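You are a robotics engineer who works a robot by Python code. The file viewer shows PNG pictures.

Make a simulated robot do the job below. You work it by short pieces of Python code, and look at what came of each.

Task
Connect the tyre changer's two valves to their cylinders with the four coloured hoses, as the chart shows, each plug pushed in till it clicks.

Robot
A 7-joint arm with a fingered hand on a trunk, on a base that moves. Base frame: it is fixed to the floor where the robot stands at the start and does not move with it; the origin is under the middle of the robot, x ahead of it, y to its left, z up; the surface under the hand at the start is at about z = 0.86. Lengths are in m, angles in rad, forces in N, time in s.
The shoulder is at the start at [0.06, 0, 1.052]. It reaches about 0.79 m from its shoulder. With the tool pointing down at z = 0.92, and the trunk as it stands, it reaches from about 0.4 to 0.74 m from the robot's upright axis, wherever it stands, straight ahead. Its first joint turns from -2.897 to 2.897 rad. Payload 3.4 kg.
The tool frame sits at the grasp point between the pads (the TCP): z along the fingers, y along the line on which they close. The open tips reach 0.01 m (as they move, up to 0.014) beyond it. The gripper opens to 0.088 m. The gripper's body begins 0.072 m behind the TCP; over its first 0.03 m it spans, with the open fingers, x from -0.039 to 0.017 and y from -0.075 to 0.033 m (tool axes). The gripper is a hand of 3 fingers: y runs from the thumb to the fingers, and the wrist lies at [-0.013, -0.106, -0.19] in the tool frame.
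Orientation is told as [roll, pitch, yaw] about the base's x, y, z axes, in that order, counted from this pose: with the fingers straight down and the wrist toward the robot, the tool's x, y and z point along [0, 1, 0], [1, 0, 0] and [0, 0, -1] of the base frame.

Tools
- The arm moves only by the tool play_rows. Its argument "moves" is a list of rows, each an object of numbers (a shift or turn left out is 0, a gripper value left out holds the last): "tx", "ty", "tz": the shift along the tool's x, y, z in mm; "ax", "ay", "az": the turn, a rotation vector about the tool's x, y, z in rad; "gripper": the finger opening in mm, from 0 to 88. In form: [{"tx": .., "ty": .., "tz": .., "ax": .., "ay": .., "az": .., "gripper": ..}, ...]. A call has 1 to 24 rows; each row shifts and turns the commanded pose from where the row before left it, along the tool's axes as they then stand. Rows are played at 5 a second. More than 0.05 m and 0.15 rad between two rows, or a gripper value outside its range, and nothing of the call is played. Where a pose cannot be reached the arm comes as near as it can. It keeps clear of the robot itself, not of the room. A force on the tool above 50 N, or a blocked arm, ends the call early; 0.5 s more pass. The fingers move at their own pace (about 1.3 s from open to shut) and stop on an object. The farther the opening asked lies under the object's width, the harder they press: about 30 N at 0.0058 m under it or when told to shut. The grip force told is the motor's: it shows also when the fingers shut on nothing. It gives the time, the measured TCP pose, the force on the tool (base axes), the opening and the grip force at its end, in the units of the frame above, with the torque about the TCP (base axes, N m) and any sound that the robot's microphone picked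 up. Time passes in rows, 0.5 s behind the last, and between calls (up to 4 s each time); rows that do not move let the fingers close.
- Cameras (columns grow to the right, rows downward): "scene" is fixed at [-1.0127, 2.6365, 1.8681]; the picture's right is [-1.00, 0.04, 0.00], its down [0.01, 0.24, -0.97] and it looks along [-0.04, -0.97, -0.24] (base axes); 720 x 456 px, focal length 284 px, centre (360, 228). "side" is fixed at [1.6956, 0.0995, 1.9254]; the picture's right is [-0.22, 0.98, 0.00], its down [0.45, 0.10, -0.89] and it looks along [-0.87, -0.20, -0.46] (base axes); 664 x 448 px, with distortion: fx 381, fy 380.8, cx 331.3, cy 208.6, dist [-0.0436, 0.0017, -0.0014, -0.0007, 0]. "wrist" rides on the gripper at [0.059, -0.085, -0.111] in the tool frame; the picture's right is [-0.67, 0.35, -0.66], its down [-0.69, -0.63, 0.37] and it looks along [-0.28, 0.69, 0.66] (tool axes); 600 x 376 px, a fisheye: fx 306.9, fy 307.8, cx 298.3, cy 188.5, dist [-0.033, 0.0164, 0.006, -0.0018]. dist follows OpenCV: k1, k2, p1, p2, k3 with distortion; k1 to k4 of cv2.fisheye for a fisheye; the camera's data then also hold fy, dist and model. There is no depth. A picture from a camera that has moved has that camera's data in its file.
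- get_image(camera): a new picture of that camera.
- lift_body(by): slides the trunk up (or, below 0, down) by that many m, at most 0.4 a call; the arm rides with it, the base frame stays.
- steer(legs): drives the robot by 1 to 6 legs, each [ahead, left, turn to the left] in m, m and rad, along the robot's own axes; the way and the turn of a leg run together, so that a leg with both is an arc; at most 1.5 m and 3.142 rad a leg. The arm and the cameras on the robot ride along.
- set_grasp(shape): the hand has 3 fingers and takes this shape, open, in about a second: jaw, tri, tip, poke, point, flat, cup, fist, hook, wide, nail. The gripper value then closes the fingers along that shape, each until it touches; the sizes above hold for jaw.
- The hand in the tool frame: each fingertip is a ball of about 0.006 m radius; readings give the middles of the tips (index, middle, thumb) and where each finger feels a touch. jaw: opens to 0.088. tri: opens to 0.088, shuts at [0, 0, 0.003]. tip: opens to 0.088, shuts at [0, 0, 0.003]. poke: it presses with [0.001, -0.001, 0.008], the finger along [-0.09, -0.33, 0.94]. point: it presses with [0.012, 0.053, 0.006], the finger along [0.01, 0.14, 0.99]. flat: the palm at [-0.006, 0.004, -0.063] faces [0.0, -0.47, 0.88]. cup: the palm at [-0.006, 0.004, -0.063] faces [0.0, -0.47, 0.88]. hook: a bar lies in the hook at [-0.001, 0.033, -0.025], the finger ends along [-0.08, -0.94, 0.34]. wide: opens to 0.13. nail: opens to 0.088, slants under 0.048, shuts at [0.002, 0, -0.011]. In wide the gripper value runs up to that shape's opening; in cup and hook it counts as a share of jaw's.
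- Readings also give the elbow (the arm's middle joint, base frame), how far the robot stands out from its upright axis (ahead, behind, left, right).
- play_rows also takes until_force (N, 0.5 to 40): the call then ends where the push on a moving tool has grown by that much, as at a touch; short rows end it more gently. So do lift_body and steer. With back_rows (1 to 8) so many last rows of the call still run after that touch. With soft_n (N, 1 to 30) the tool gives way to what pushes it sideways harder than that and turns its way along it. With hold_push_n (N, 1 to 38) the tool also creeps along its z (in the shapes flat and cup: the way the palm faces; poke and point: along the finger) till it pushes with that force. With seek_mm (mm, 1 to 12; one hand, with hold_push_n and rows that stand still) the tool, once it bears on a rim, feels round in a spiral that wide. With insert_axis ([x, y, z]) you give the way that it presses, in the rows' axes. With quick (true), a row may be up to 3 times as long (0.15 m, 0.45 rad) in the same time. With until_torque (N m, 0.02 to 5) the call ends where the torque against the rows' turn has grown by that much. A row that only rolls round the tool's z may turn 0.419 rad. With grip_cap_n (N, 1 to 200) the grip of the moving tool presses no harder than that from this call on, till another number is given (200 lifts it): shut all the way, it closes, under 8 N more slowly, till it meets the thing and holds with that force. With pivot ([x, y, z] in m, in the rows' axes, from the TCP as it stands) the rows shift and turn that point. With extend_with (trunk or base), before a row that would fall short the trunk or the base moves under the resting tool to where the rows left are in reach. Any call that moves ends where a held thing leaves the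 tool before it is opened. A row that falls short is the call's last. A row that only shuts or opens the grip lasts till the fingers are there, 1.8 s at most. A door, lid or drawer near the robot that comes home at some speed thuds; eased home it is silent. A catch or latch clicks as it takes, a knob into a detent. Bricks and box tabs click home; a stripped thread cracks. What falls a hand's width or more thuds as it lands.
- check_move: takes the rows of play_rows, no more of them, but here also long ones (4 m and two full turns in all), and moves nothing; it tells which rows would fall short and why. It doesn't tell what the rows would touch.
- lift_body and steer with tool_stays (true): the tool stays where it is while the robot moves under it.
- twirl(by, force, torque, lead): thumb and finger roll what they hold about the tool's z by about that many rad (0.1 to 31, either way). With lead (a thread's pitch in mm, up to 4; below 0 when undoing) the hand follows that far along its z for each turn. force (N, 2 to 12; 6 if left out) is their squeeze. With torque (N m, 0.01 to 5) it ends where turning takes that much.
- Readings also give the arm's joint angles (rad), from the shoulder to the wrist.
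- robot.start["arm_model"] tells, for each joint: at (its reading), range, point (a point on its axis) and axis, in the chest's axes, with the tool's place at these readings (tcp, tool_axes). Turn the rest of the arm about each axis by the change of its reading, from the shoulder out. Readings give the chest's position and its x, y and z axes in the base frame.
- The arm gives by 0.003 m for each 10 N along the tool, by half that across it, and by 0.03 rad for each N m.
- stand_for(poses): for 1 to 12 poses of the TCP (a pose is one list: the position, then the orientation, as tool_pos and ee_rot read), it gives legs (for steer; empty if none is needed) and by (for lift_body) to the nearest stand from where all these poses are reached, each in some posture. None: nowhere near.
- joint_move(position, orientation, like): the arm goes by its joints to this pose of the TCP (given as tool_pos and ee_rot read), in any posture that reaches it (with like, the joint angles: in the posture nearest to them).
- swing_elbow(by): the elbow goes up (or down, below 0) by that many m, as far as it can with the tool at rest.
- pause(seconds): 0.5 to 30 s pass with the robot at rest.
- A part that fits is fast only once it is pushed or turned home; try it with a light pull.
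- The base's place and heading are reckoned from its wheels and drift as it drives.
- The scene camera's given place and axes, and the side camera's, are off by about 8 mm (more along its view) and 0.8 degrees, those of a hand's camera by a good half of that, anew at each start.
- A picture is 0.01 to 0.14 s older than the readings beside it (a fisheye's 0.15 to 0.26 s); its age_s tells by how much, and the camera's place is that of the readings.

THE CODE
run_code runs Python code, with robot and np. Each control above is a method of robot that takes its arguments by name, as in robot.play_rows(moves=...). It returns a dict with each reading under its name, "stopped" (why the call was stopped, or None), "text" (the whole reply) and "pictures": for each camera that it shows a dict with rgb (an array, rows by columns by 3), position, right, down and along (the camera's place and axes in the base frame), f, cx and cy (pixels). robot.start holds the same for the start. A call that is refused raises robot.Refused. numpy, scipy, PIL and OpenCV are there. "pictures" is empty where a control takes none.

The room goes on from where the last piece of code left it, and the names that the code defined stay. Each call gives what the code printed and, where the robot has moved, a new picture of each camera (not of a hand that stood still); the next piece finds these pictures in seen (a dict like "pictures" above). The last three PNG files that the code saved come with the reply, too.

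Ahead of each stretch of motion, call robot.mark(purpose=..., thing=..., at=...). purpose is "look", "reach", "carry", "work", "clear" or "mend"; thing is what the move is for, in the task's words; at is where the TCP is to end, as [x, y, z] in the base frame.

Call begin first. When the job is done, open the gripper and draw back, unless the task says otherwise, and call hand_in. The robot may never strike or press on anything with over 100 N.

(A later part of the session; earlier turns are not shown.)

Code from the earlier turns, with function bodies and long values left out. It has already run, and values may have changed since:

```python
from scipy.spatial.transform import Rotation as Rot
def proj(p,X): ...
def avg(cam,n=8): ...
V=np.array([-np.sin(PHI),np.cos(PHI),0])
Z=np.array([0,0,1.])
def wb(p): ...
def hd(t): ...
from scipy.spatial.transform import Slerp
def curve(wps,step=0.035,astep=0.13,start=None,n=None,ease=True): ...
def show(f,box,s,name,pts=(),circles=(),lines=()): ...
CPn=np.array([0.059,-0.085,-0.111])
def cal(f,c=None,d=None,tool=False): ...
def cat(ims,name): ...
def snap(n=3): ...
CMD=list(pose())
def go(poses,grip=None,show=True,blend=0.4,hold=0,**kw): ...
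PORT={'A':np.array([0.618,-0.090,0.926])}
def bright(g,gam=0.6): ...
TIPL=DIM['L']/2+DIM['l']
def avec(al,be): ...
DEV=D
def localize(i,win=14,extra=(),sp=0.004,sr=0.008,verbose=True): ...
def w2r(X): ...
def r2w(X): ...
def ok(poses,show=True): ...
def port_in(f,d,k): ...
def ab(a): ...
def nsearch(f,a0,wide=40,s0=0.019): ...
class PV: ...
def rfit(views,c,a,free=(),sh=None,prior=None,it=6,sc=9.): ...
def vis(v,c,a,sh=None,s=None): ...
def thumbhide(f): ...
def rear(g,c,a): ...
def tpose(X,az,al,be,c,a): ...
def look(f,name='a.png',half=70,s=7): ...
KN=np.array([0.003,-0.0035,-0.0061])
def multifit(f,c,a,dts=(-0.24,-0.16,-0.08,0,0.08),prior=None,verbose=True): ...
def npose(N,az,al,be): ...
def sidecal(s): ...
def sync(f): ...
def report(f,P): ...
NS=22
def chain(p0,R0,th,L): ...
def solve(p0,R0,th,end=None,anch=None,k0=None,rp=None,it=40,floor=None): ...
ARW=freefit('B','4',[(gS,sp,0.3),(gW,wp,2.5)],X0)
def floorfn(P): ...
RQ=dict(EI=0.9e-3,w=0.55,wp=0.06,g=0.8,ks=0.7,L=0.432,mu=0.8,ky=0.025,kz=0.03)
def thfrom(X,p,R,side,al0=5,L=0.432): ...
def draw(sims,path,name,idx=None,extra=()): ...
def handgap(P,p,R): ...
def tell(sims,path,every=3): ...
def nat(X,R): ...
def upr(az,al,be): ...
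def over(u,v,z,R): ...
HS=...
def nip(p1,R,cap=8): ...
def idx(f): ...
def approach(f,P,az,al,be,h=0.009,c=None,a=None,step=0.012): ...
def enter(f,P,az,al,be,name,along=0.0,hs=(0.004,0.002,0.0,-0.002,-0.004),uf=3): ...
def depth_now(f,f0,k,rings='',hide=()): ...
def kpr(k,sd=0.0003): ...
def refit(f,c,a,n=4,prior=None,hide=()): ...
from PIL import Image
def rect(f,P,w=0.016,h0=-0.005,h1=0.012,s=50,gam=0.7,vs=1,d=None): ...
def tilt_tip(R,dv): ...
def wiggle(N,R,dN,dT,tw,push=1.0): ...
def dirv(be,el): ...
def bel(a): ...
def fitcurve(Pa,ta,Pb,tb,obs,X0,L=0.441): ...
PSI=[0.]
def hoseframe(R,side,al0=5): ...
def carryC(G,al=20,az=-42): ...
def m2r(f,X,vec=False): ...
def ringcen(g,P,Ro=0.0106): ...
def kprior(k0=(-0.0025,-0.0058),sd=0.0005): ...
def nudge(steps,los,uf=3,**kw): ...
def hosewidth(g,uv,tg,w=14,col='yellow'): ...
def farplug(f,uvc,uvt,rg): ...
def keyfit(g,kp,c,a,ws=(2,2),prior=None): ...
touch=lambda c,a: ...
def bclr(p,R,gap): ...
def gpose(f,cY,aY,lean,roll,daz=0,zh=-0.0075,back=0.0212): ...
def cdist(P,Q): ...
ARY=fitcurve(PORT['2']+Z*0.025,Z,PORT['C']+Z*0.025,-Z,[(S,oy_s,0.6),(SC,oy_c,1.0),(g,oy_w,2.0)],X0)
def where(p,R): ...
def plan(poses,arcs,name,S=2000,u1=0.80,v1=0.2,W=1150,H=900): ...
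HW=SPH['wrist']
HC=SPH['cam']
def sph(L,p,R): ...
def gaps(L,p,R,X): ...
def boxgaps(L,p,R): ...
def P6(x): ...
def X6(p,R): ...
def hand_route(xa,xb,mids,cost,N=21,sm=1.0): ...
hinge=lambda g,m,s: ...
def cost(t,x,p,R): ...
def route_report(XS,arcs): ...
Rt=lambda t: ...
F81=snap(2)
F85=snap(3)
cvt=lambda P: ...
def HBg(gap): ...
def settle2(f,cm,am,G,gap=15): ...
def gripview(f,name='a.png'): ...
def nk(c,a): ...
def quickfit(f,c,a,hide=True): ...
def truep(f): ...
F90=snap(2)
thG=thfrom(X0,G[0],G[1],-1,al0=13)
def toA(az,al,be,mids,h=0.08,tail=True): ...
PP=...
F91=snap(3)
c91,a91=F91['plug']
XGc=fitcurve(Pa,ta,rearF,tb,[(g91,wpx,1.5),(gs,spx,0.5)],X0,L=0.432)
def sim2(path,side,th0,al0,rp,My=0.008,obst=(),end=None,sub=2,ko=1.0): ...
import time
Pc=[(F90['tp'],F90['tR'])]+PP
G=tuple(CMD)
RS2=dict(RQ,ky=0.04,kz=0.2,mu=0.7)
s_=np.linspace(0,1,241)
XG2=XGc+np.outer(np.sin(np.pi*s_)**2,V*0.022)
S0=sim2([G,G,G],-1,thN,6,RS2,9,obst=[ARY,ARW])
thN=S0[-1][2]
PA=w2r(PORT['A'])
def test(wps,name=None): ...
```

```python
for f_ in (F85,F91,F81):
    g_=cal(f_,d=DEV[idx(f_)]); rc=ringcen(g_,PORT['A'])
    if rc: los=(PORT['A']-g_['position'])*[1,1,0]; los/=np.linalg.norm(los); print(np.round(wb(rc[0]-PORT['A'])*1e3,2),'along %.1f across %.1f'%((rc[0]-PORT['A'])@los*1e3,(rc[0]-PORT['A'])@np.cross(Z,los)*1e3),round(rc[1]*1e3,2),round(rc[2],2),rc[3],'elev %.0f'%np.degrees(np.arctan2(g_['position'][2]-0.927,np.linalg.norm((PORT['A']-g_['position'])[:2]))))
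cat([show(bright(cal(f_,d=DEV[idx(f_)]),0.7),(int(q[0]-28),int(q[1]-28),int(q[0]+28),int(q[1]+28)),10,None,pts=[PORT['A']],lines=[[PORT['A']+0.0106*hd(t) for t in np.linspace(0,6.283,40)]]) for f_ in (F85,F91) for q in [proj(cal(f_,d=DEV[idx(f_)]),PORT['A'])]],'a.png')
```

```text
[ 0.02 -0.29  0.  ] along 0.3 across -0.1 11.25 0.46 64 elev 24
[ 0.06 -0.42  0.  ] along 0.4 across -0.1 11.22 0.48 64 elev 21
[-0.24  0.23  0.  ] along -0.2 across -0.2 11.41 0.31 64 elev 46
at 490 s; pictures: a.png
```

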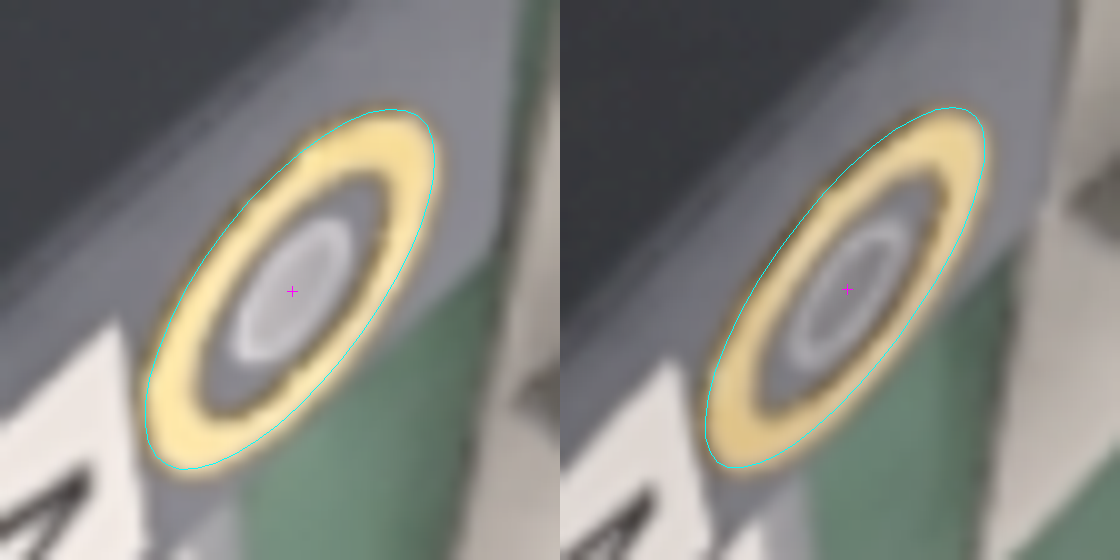

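```python
P=port_in(F91,DEV[idx(F91)],'A'); F91['plug']=(c91,a91)
robot.mark(purpose='carry',thing='green plug to port A',at=[float(x) for x in tpose(P+Z*0.009,-84,1,7,c91,a91)[0]])
F92=approach(F91,P,-84,1,7,h=0.009); localize(idx(F92))
c,a=nsearch(F92,a91,wide=15); c,a=multifit(F92,c,a,dts=(-0.1,0,0.1,0.2),prior=kprior(k0=(-0.001,-0.0075),sd=0.0008))
P=port_in(F92,DEV[idx(F92)],'A'); F92['P']=P; report(F92,P); look(F92,half=60,s=7)
```

```text
6 True [71, 67, 61, 55, 45, 39]
time_s: 492.0
contact_force: [0.0, -0.7, -0.3]
moment: [0.03, 0.0, -0.01]
finger_gap: 0.0004
grasp_force: 7.5
fingertips: [[0.0036, 0.0065, -0.01], [-0.0073, -0.0024, -0.0486], [0.0011, -0.0078, -0.0108]]
joint angles: [2.321, -1.463, 1.759, 1.827, 0.531, -0.22, -0.705]
elbow: [0.423, 0.3736, 1.0748]
at [ 0.6193 -0.1095  0.9819] off mm [ 0.3  0.8 -1.7] rot [-0.004 -0.002  0.   ]
localized 461 inl 441 med px 0.21 dev [-1.9  0.4  1.2  0.3  3.   2. ] sd [0.1 0.1 0.1 0.4 0.9 0.6] extra []
search [ 1.5 16.5 20.5  1.5 -1. ] 34.9
   -0.1 k [ -2.8 -10.7] [ 2.3 15.7] cost 0.6567 tip [47.   9.6 -9. ]
   0 k [ -2.9 -10.8] [ 1.2 14.9] cost 0.6523 tip [47.2  8.9 -9.8]
   0.1 k [ 0.4 -7.2] [-12.9   2.3] cost 0.3655 tip [ 47.6   2.2 -17.4]
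   0.2 k [ 0.2 -7.2] [-14.    1.6] cost 0.3582 tip [ 47.7   1.5 -18.4]
tip-port: along sight 0.3 across -0.8 up 8.7 axis [-0.115  0.245 -0.963]
at 492 s; pictures: scene, wrist, side, a.png
```

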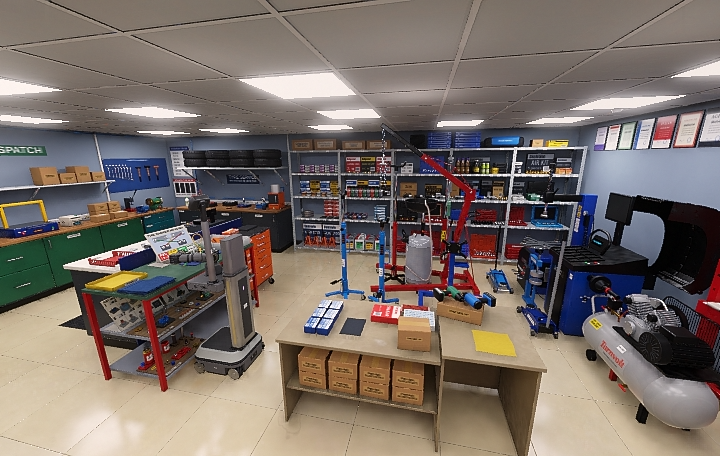

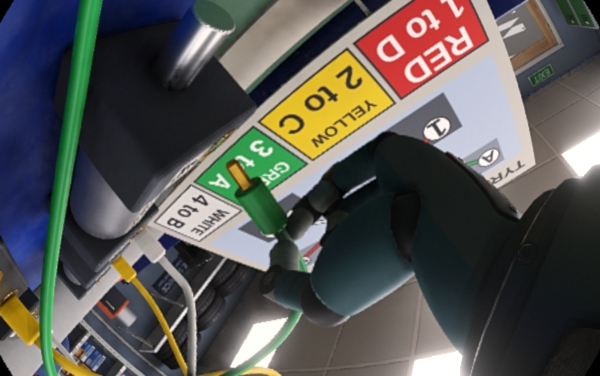

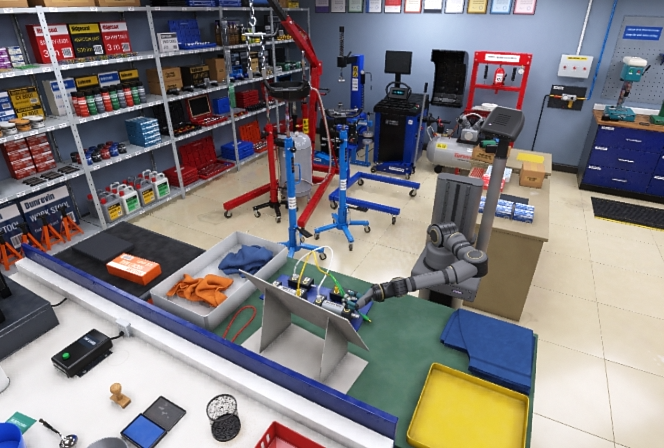

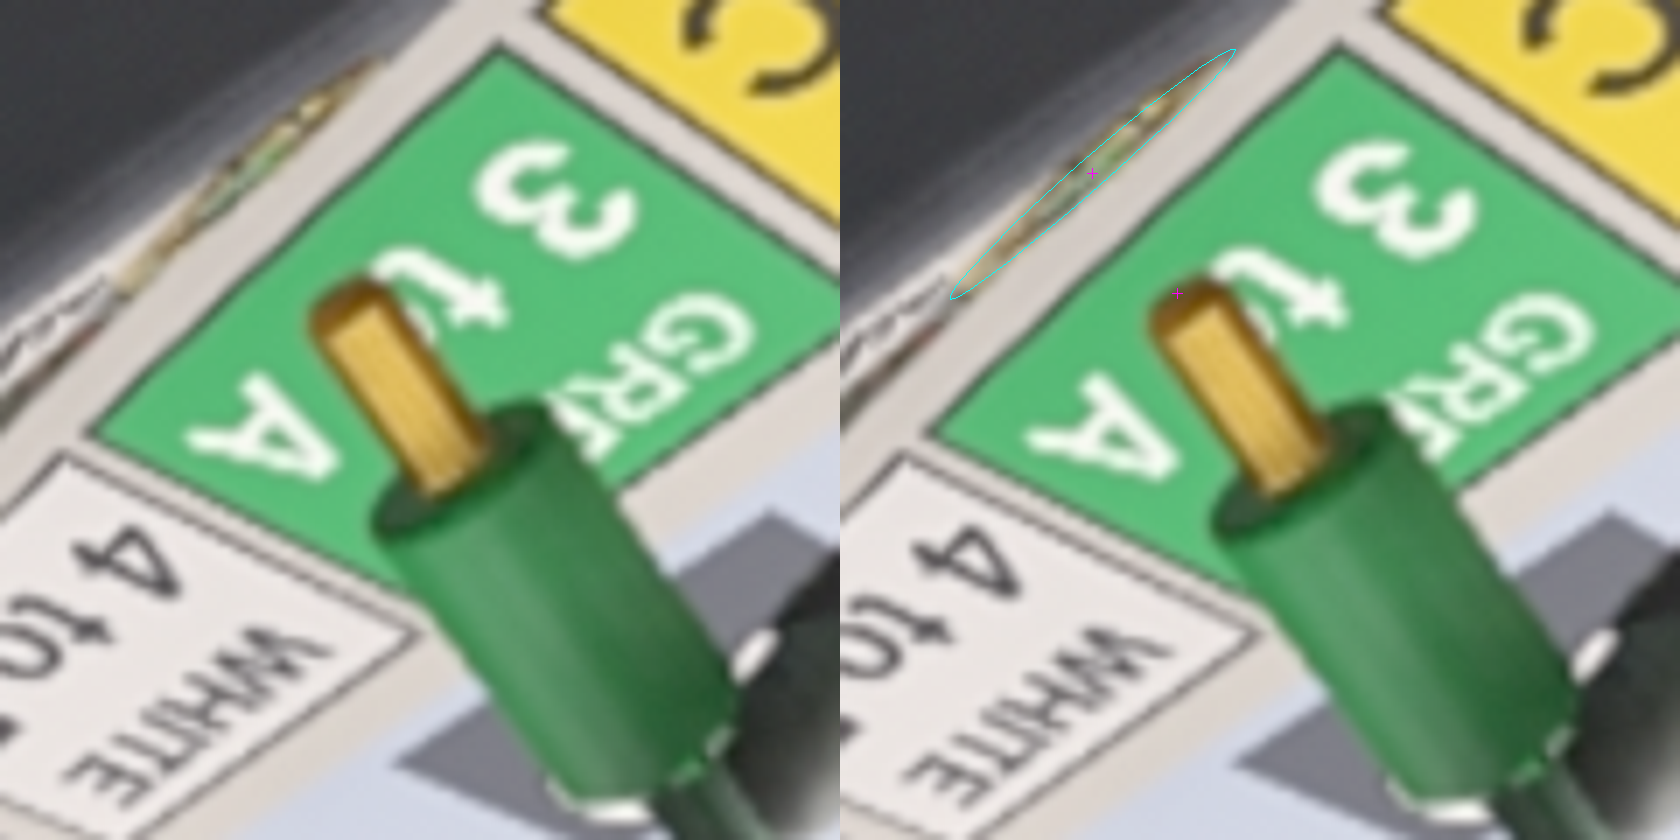

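```python
gripview(F92); sd_=avg('side',12); gs=sidecal(sd_); c,a=F92['plug']; d=DEV[idx(F92)]
def tomap(f,X):
    d=DEV[idx(f)]; return f['tp']+d[:3]+Rot.from_rotvec(d[3:]).as_matrix()@(f['tR']@X)
tipm=tomap(F92,c+a*TIPL); q=proj(gs,PORT['A']); bx=(int(q[0]-16),int(q[1]-24),int(q[0]+16),int(q[1]+10))
cat([show(bright(gs,0.8),bx,24,None),show(bright(gs,0.8),bx,24,None,pts=[PORT['A'],tipm,tomap(F92,c+a*0.012),tomap(F92,c-a*0.012)])],'b.png')
g=cal(F92,tool=True); cat(vis(F92['v'],c,a),'c.png')
for pr in (None,kprior(k0=(-0.0015,-0.009),sd=0.0003)):
    v=PV(g,c,a,hide=thumbhide(F92)+rear(g,c,a),sig=0.6,gam=1.3); c2,a2,sh,sd,rms=rfit([v],c,a,it=10,prior=pr); print(nk(c2,a2),ab(a2),np.round((c2+a2*TIPL)*1e3,1),round(rms,2),np.round(sd*1e3,2))
```

```text
(array([ 2.5,  0.2, -7. ]), 4.52) [-14.2   1.5] [ 47.7   1.4 -18.4] 4.21 [0.02 0.05 0.31 1.99 6.35]
(array([ 2.5, -1.1, -8.5]), 4.38) [-13.8   1.9] [ 47.9   0.4 -19.7] 4.23 [0.03 0.04 0.24 2.13 5.82]
at 492 s; pictures: a.png, b.png, c.png
```

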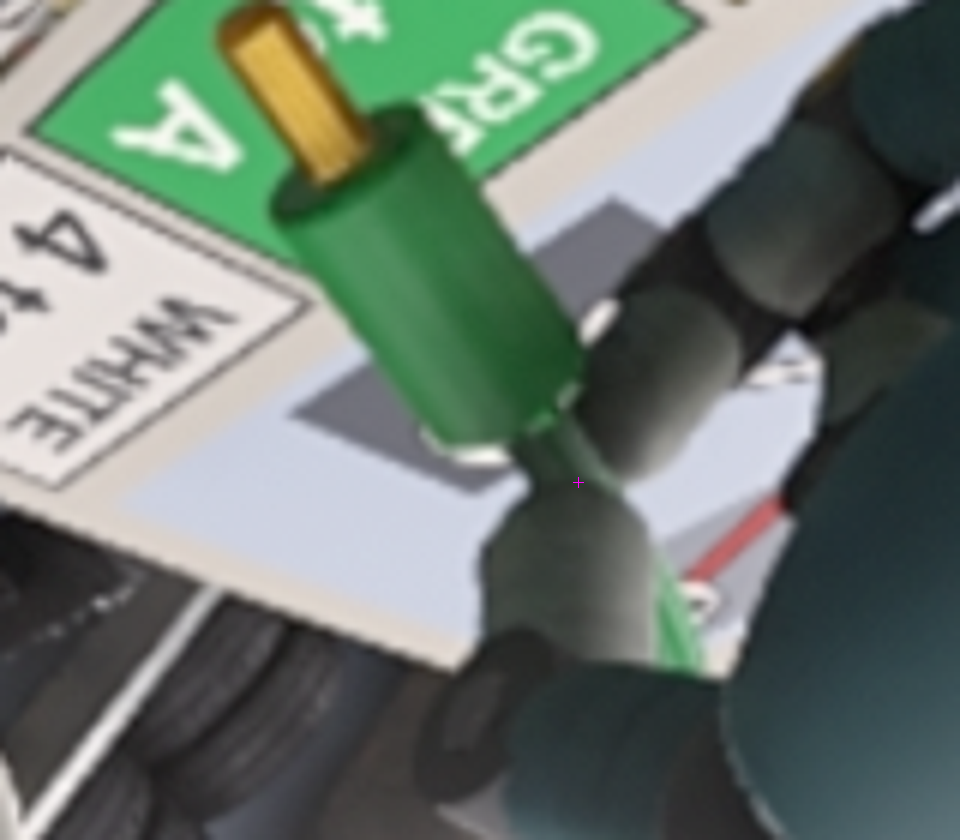

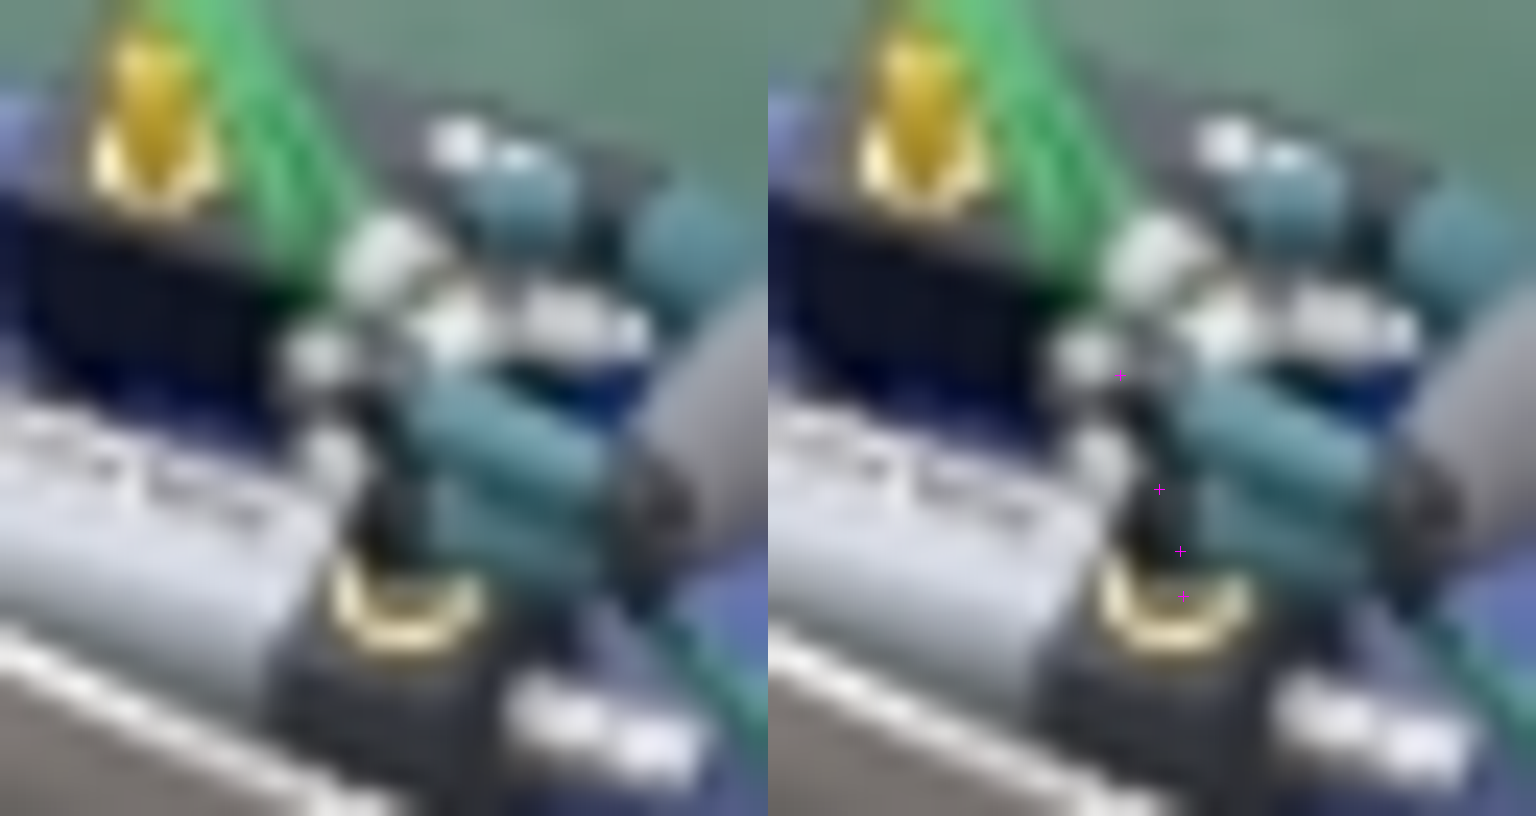

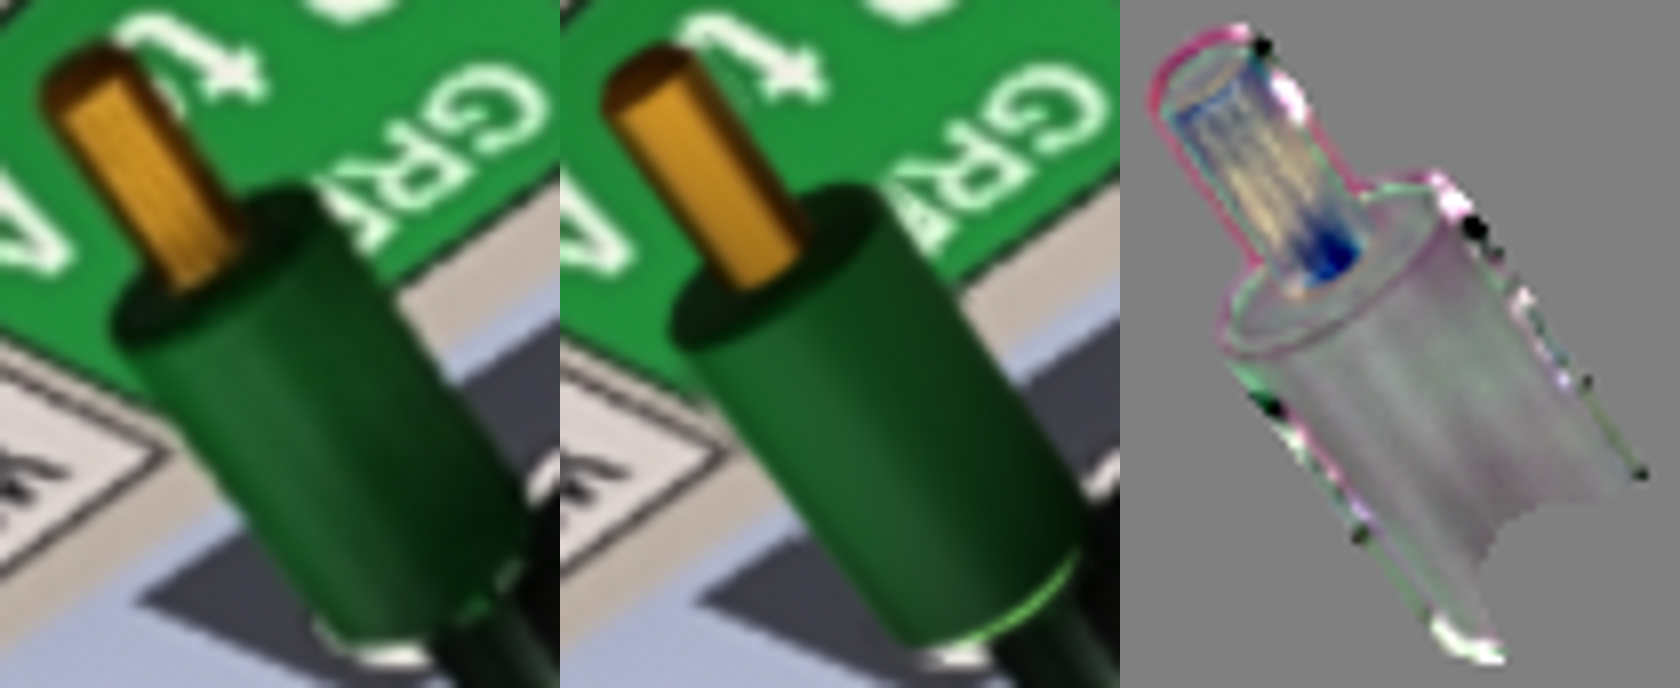

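```python
KP=kprior(k0=(-0.0006,-0.0079),sd=0.0004)
def refit(f,c,a,key,prior=None,dts=(-0.05,0.05),half=45,s=9):
    localize(idx(f)); c,a=multifit(f,c,a,dts=dts,prior=prior or KP); P=port_in(f,DEV[idx(f)],key); f['P']=P; report(f,P); look(f,half=half,s=s); return c,a,P
v=PV(g,c,a,hide=thumbhide(F92)+rear(g,c,a),sig=0.6,gam=1.3); c,a,_,_,_=rfit([v],c,a,it=8,prior=KP); F92['plug']=(c,a); print(nk(c,a),ab(a)); sync(F92)
a_=avec(ab(a)[0]-1.3,ab(a)[1]); k_=c-a*0.0215; c_=k_+a_*0.0215
T=tpose(P+Z*0.004,-84,-7,3,c_,a_); slr=Slerp([0,1],Rot.from_matrix([CMD[1],T[1]])); tip0=CMD[0]+CMD[1]@(c+a*TIPL)
PP=[(tip0+(P+Z*0.004-tip0)*t-slr(s).as_matrix()@(c_+a_*TIPL),slr(s).as_matrix()) for t,s in ((0.1,0.25),(0.35,0.6),(0.7,0.9),(1,1))]; print(ok(PP),[int(boxgaps(HC+HW,*w).min()*1e3) for w in PP])
robot.mark(purpose='work',thing='green plug into port A',at=[float(x) for x in T[0]-Z*0.016])
r=go(PP,hold=1,until_force=3); F93=snap(3); c,a,P=refit(F93,c_,a_,'A')
```

```text
(array([ 2.5, -0.2, -7.5]), 4.49) [-14.    1.7]
True [48, 39, 31, 27]
time_s: 493.5
contact_force: [-0.7, -0.4, -0.6]
moment: [-0.01, -0.02, -0.02]
finger_gap: 0.0004
grasp_force: 7.4
fingertips: [[0.0036, 0.0065, -0.01], [-0.0073, -0.0024, -0.0486], [0.0011, -0.0078, -0.0108]]
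joint angles: [2.32, -1.473, 1.861, 1.834, 1.051, -0.408, -1.215]
elbow: [0.423, 0.3738, 1.0684]
at [ 0.6177 -0.1018  0.9788] off mm [-0.   1.6 -0.6] rot [0.006 0.007 0.002]
localized 332 inl 307 med px 0.27 dev [-2.5 -0.1  1.9 -1.1  1.6  7.1] sd [0.1 0.1 0.2 0.5 1.1 0.8] extra []
   -0.05 k [ 0.1 -7.4] [-15.    0.6] cost 0.3973 tip [ 47.7   0.6 -19.3]
   0.05 k [-0.  -7.5] [-15.4   0.3] cost 0.3946 tip [ 47.8   0.2 -19.8]
tip-port: along sight -2.3 across -0.8 up 3.9 axis [-0.069  0.144 -0.987]
at 493 s; pictures: scene, wrist, side, a.png
```

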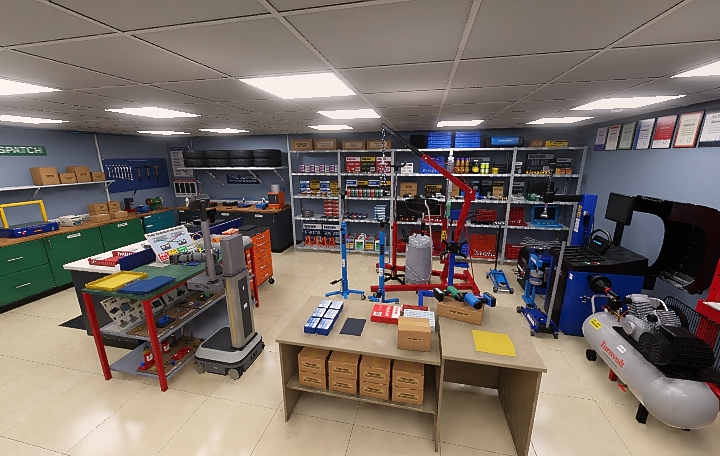

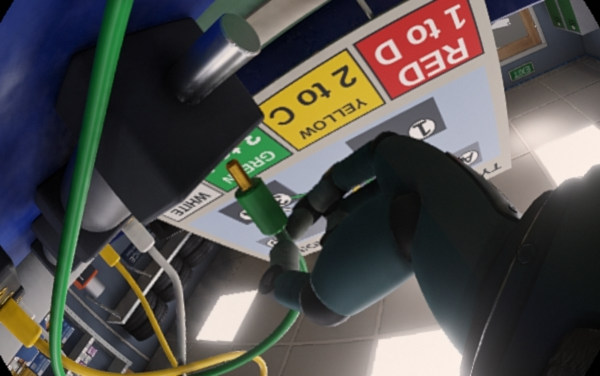

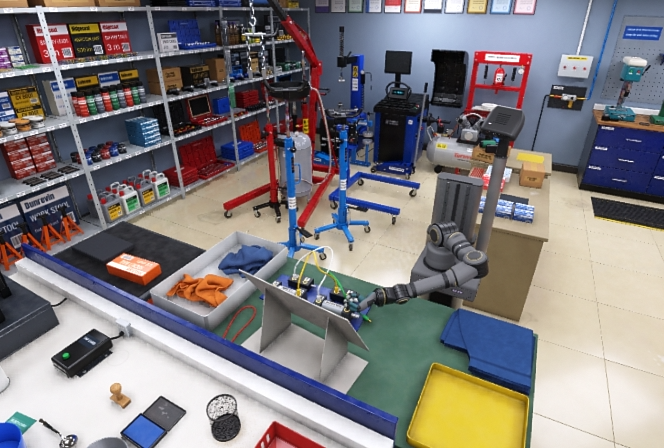

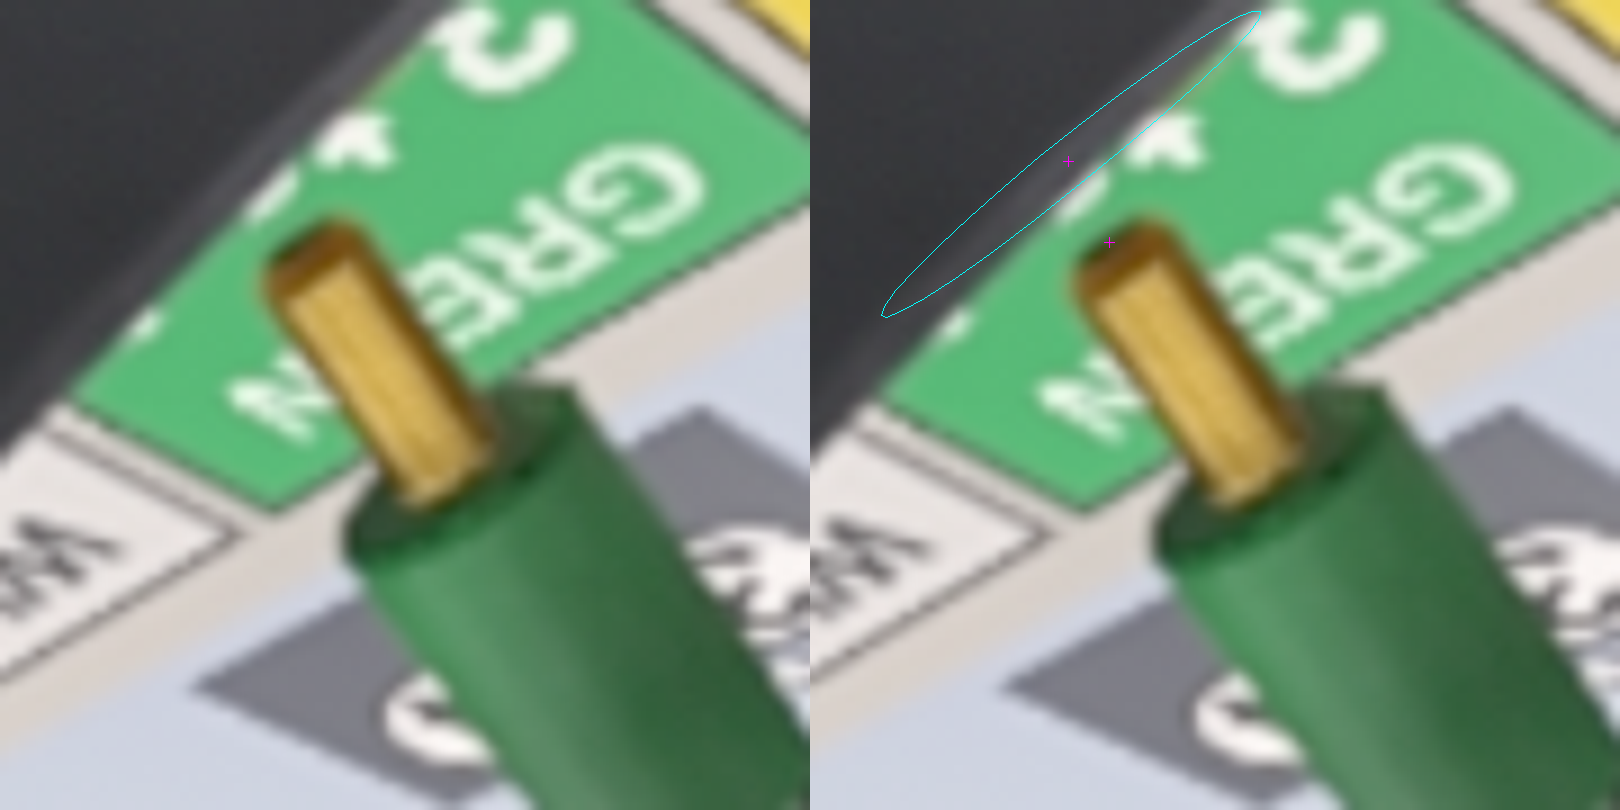

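```python
sync(F93); los=F93['los']
r=nudge([(1.6,0.7,-0.5),(2.3,0.9,-1.5),(2.3,0.9,-3.2),(2.2,0.9,-5),(2.0,0.9,-6.5),(1.8,0.9,-8)],los)
F94=snap(3); c,a,P=refit(F94,c,a,'A')
```

```text
time_s: 495.1
contact_force: [-0.2, -0.3, 1.5]
moment: [0.01, 0.0, 0.0]
finger_gap: 0.0004
grasp_force: 7.4
fingertips: [[0.0036, 0.0065, -0.01], [-0.0073, -0.0024, -0.0486], [0.0011, -0.0078, -0.0108]]
joint angles: [2.395, -1.323, 1.991, 1.815, 1.07, -0.543, -1.384]
elbow: [0.4208, 0.3583, 1.1089]
at [ 0.6205 -0.1044  0.973 ] off mm [ 1.1 -1.6  2.2] rot [-0.002  0.     0.002]
localized 257 inl 231 med px 0.26 dev [-3.1  0.   0.3 -1.   1.5  5.4] sd [0.1 0.2 0.2 0.6 1.2 1.2] extra []
   -0.05 k [-0.2 -7.7] [-14.    1.6] cost 0.6659 tip [ 47.2   1.1 -18.8]
   0.05 k [-0.2 -7.8] [-16.4  -0.6] cost 0.5927 tip [ 47.   -0.7 -20.7]
tip-port: along sight -0.2 across -0.4 up -2.8 axis [-0.087  0.158 -0.983]
at 495 s; pictures: scene, wrist, side, a.png
```

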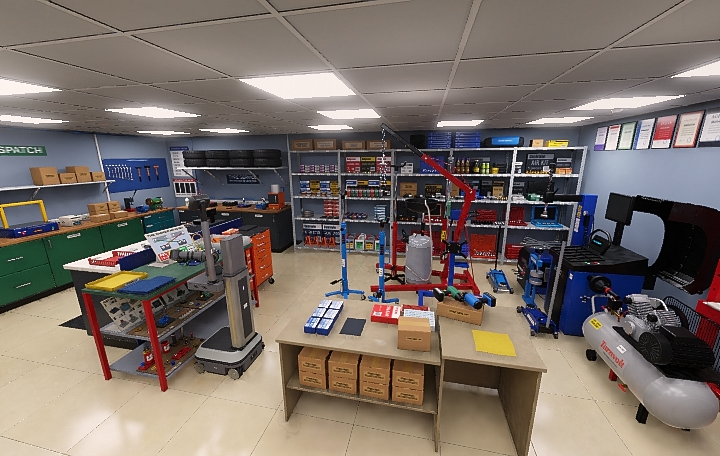

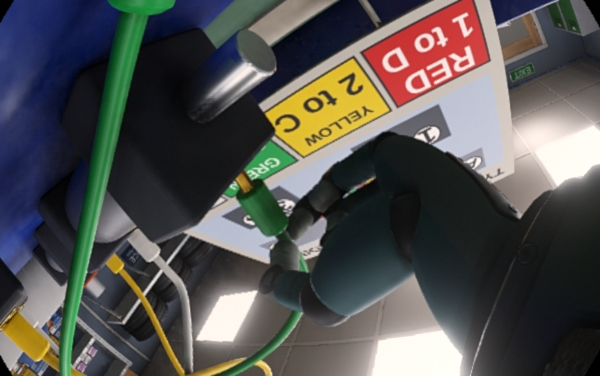

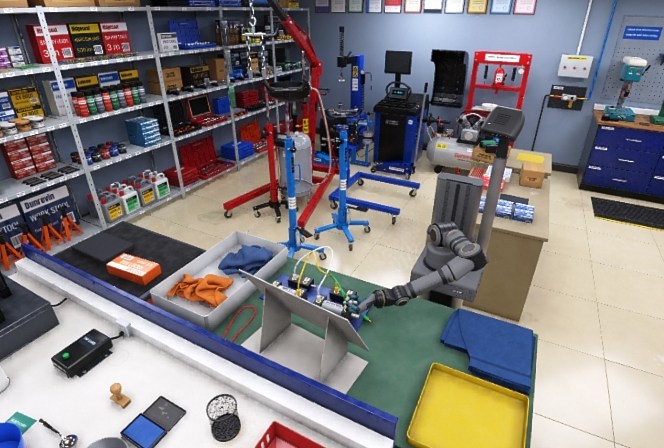

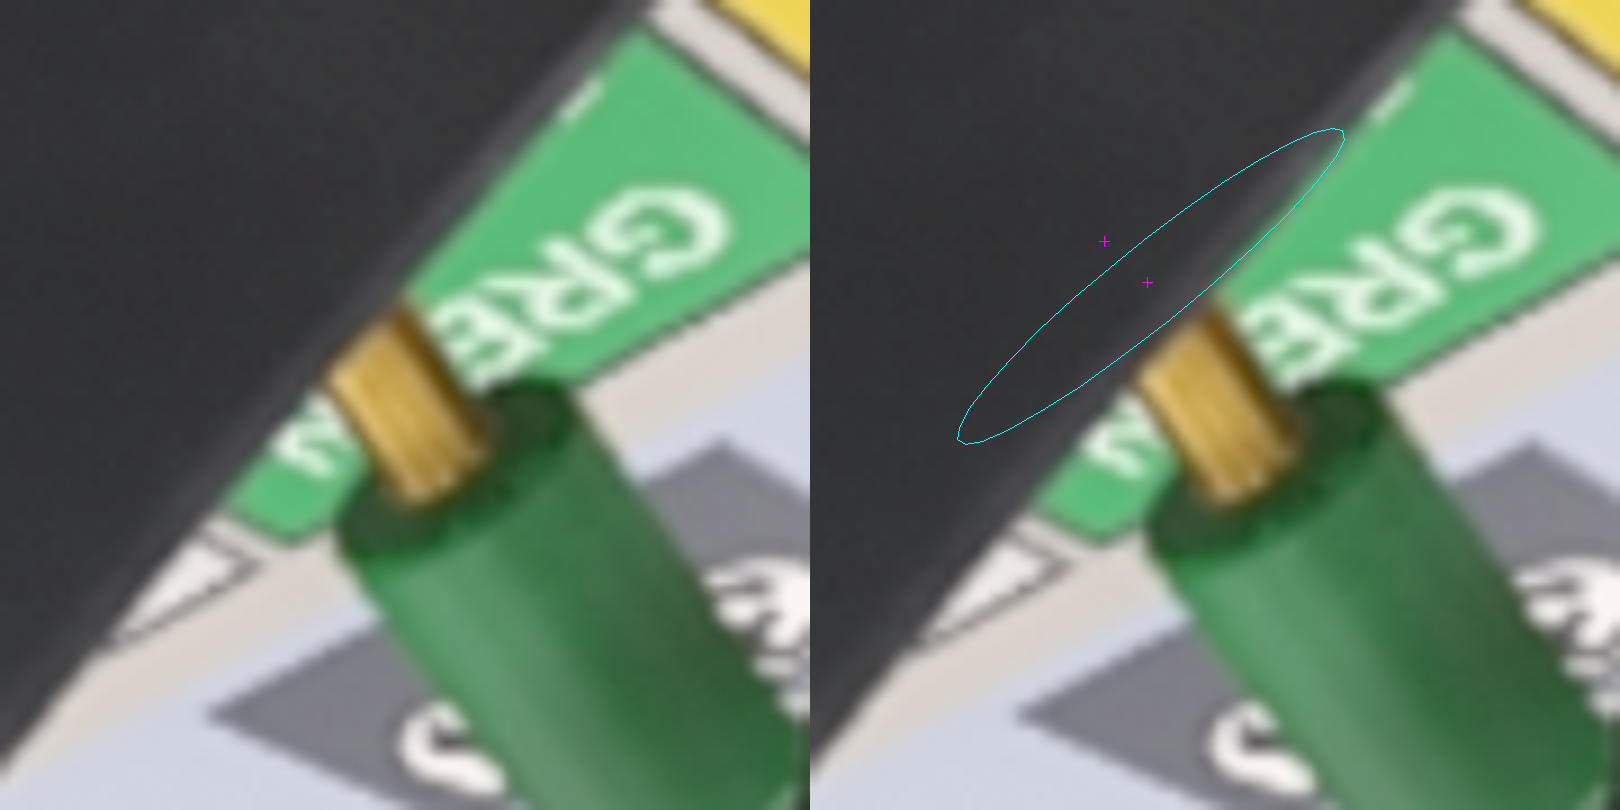

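```python
sync(F94); k_=c+a*(0.003-c[0])/a[0]; N0=CMD[0]+CMD[1]@k_; print('nails-port',np.round(wb(N0-P)*1e3,1))
R1=upr(-84,2,1); slr=Slerp([0,1],Rot.from_matrix([CMD[1],R1])); N1=np.r_[P[:2],N0[2]-0.004]
PP=[]
for t,tz in ((0.2,0.25),(0.45,0.45),(0.7,0.65),(0.9,0.85),(1,1)):
    R_=slr(t).as_matrix(); PP.append((np.r_[(N0+(N1-N0)*t)[:2],N0[2]+(N1[2]-N0[2])*tz]-R_@k_,R_))
print(ok(PP+[(PP[-1][0]-Z*0.014,R1)]))
r=go(PP,until_force=6)
F95=snap(3); localize(idx(F95)); c,a=nsearch(F95,avec(0,0),wide=15); c,a,P=refit(F95,c,a,'A')
```

```text
nails-port [ 3.6 -7.4 42.3]
True
time_s: 496.8
contact_force: [-0.2, -0.4, 4.6]
moment: [0.03, -0.02, -0.01]
finger_gap: 0.0003
grasp_force: 7.3
fingertips: [[0.0036, 0.0065, -0.01], [-0.0073, -0.0024, -0.0486], [0.0011, -0.0078, -0.0108]]
joint angles: [2.414, -1.15, 2.058, 1.857, 0.997, -0.531, -1.349]
elbow: [0.4172, 0.3473, 1.1394]
at [ 0.6173 -0.0952  0.9691] off mm [-1.3  1.6  1.3] rot [-0.004 -0.004  0.001]
localized 359 inl 334 med px 0.27 dev [-1.8 -1.   0.2 -3.7  3.3  5.4] sd [0.1 0.1 0.1 0.5 0.8 0.7] extra []
search [19.  12.  16.5  2.5 -2. ] 28.7
localized 359 inl 334 med px 0.27 dev [-1.8 -1.   0.2 -3.7  3.3  5.4] sd [0.1 0.1 0.1 0.5 0.8 0.7] extra []
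   -0.05 k [ 1.  -9.1] [ 5.1 -0.1] cost 0.2314 tip [45.8  0.9 -5.2]
   0.05 k [ 1.  -9.2] [5.5 0.1] cost 0.2330 tip [45.7  1.  -5.1]
tip-port: along sight 0.9 across -0.1 up -3.4 axis [-0.008 -0.06  -0.998]
at 497 s; pictures: scene, wrist, side, a.png
```

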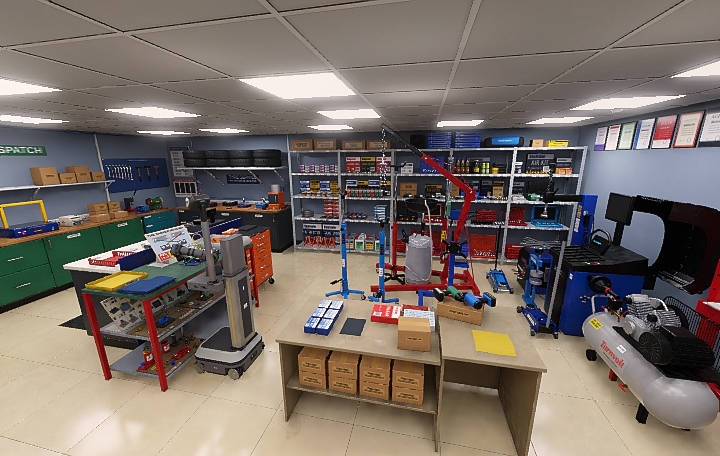

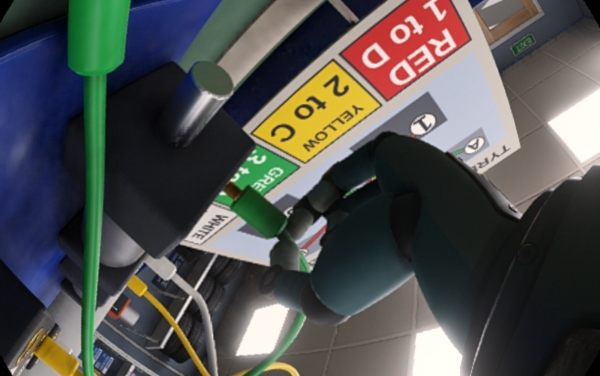

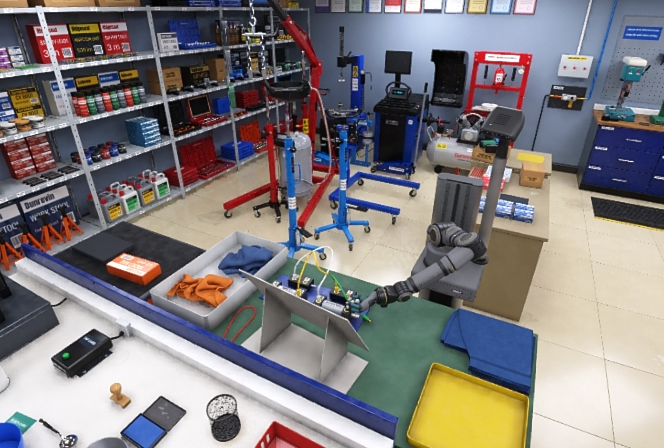

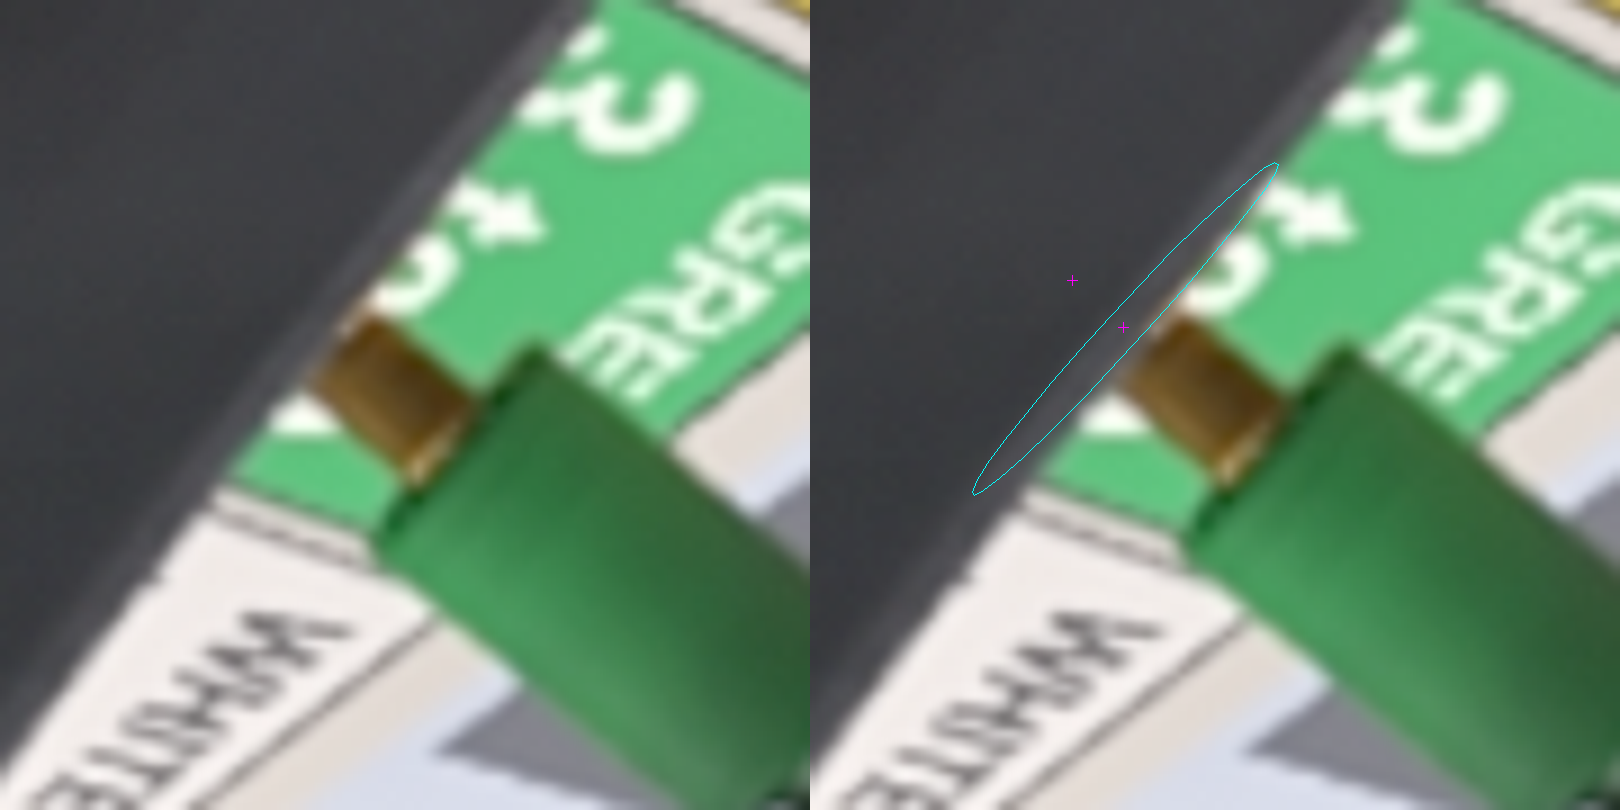

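```python
k_=c+a*(0.003-c[0])/a[0]; Nn=F95['tp']+F95['tR']@k_; dxy=(P-Nn)*[1,1,0]; print(np.round(wb(dxy)*1e3,1)); N0=CMD[0]+CMD[1]@k_
R1=upr(-84,10,1); slr=Slerp([0,1],Rot.from_matrix([CMD[1],R1])); PP=[]
for t,dz in ((0.3,1.5),(0.6,3.5),(0.85,6),(1,8.5),(1,11),(1,13),(1,15)):
    R_=slr(t).as_matrix(); PP.append((N0+dxy*0.7*t-Z*dz*1e-3-R_@k_,R_))
robot.mark(purpose='work',thing='green plug into port A',at=[float(x) for x in PP[-1][0]])
r=go(PP,grip=0,grip_cap_n=8,until_force=12)
F96=snap(3); localize(idx(F96)); P=port_in(F96,DEV[idx(F96)],'A'); Image.fromarray(rect(F96,P,w=0.022,h0=-0.006,h1=0.04,s=20)).save('a.png')
```

```text
[-0.9 -1.9 -0. ]
time_s: 498.5
contact_force: [0.3, -1.8, 5.4]
moment: [0.04, -0.01, -0.01]
finger_gap: 0.0
grasp_force: 7.5
fingertips: [[0.0046, 0.0057, -0.0098], [-0.0073, -0.0024, -0.0486], [0.0011, -0.0078, -0.0108]]
touch: [[0.0102, 0.0036, -0.0085], -, -]
joint angles: [2.443, -1.051, 2.073, 1.866, 0.895, -0.449, -1.271]
elbow: [0.4081, 0.337, 1.1658]
stopped in row 6: the force on the tool changed by as much as was asked; the commanded pose now lies on the row's line, as far along as the tool got
at [ 0.618  -0.0985  0.9639] off mm [ 0.3 -0.3 12.4] rot [-0.011 -0.012  0.003]
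localized 425 inl 405 med px 0.24 dev [-3.2  0.5  0.5  1.1  3.5  3. ] sd [0.1 0.1 0.1 0.4 0.7 0.6] extra []
at 499 s; pictures: scene, wrist, side, a.png
```

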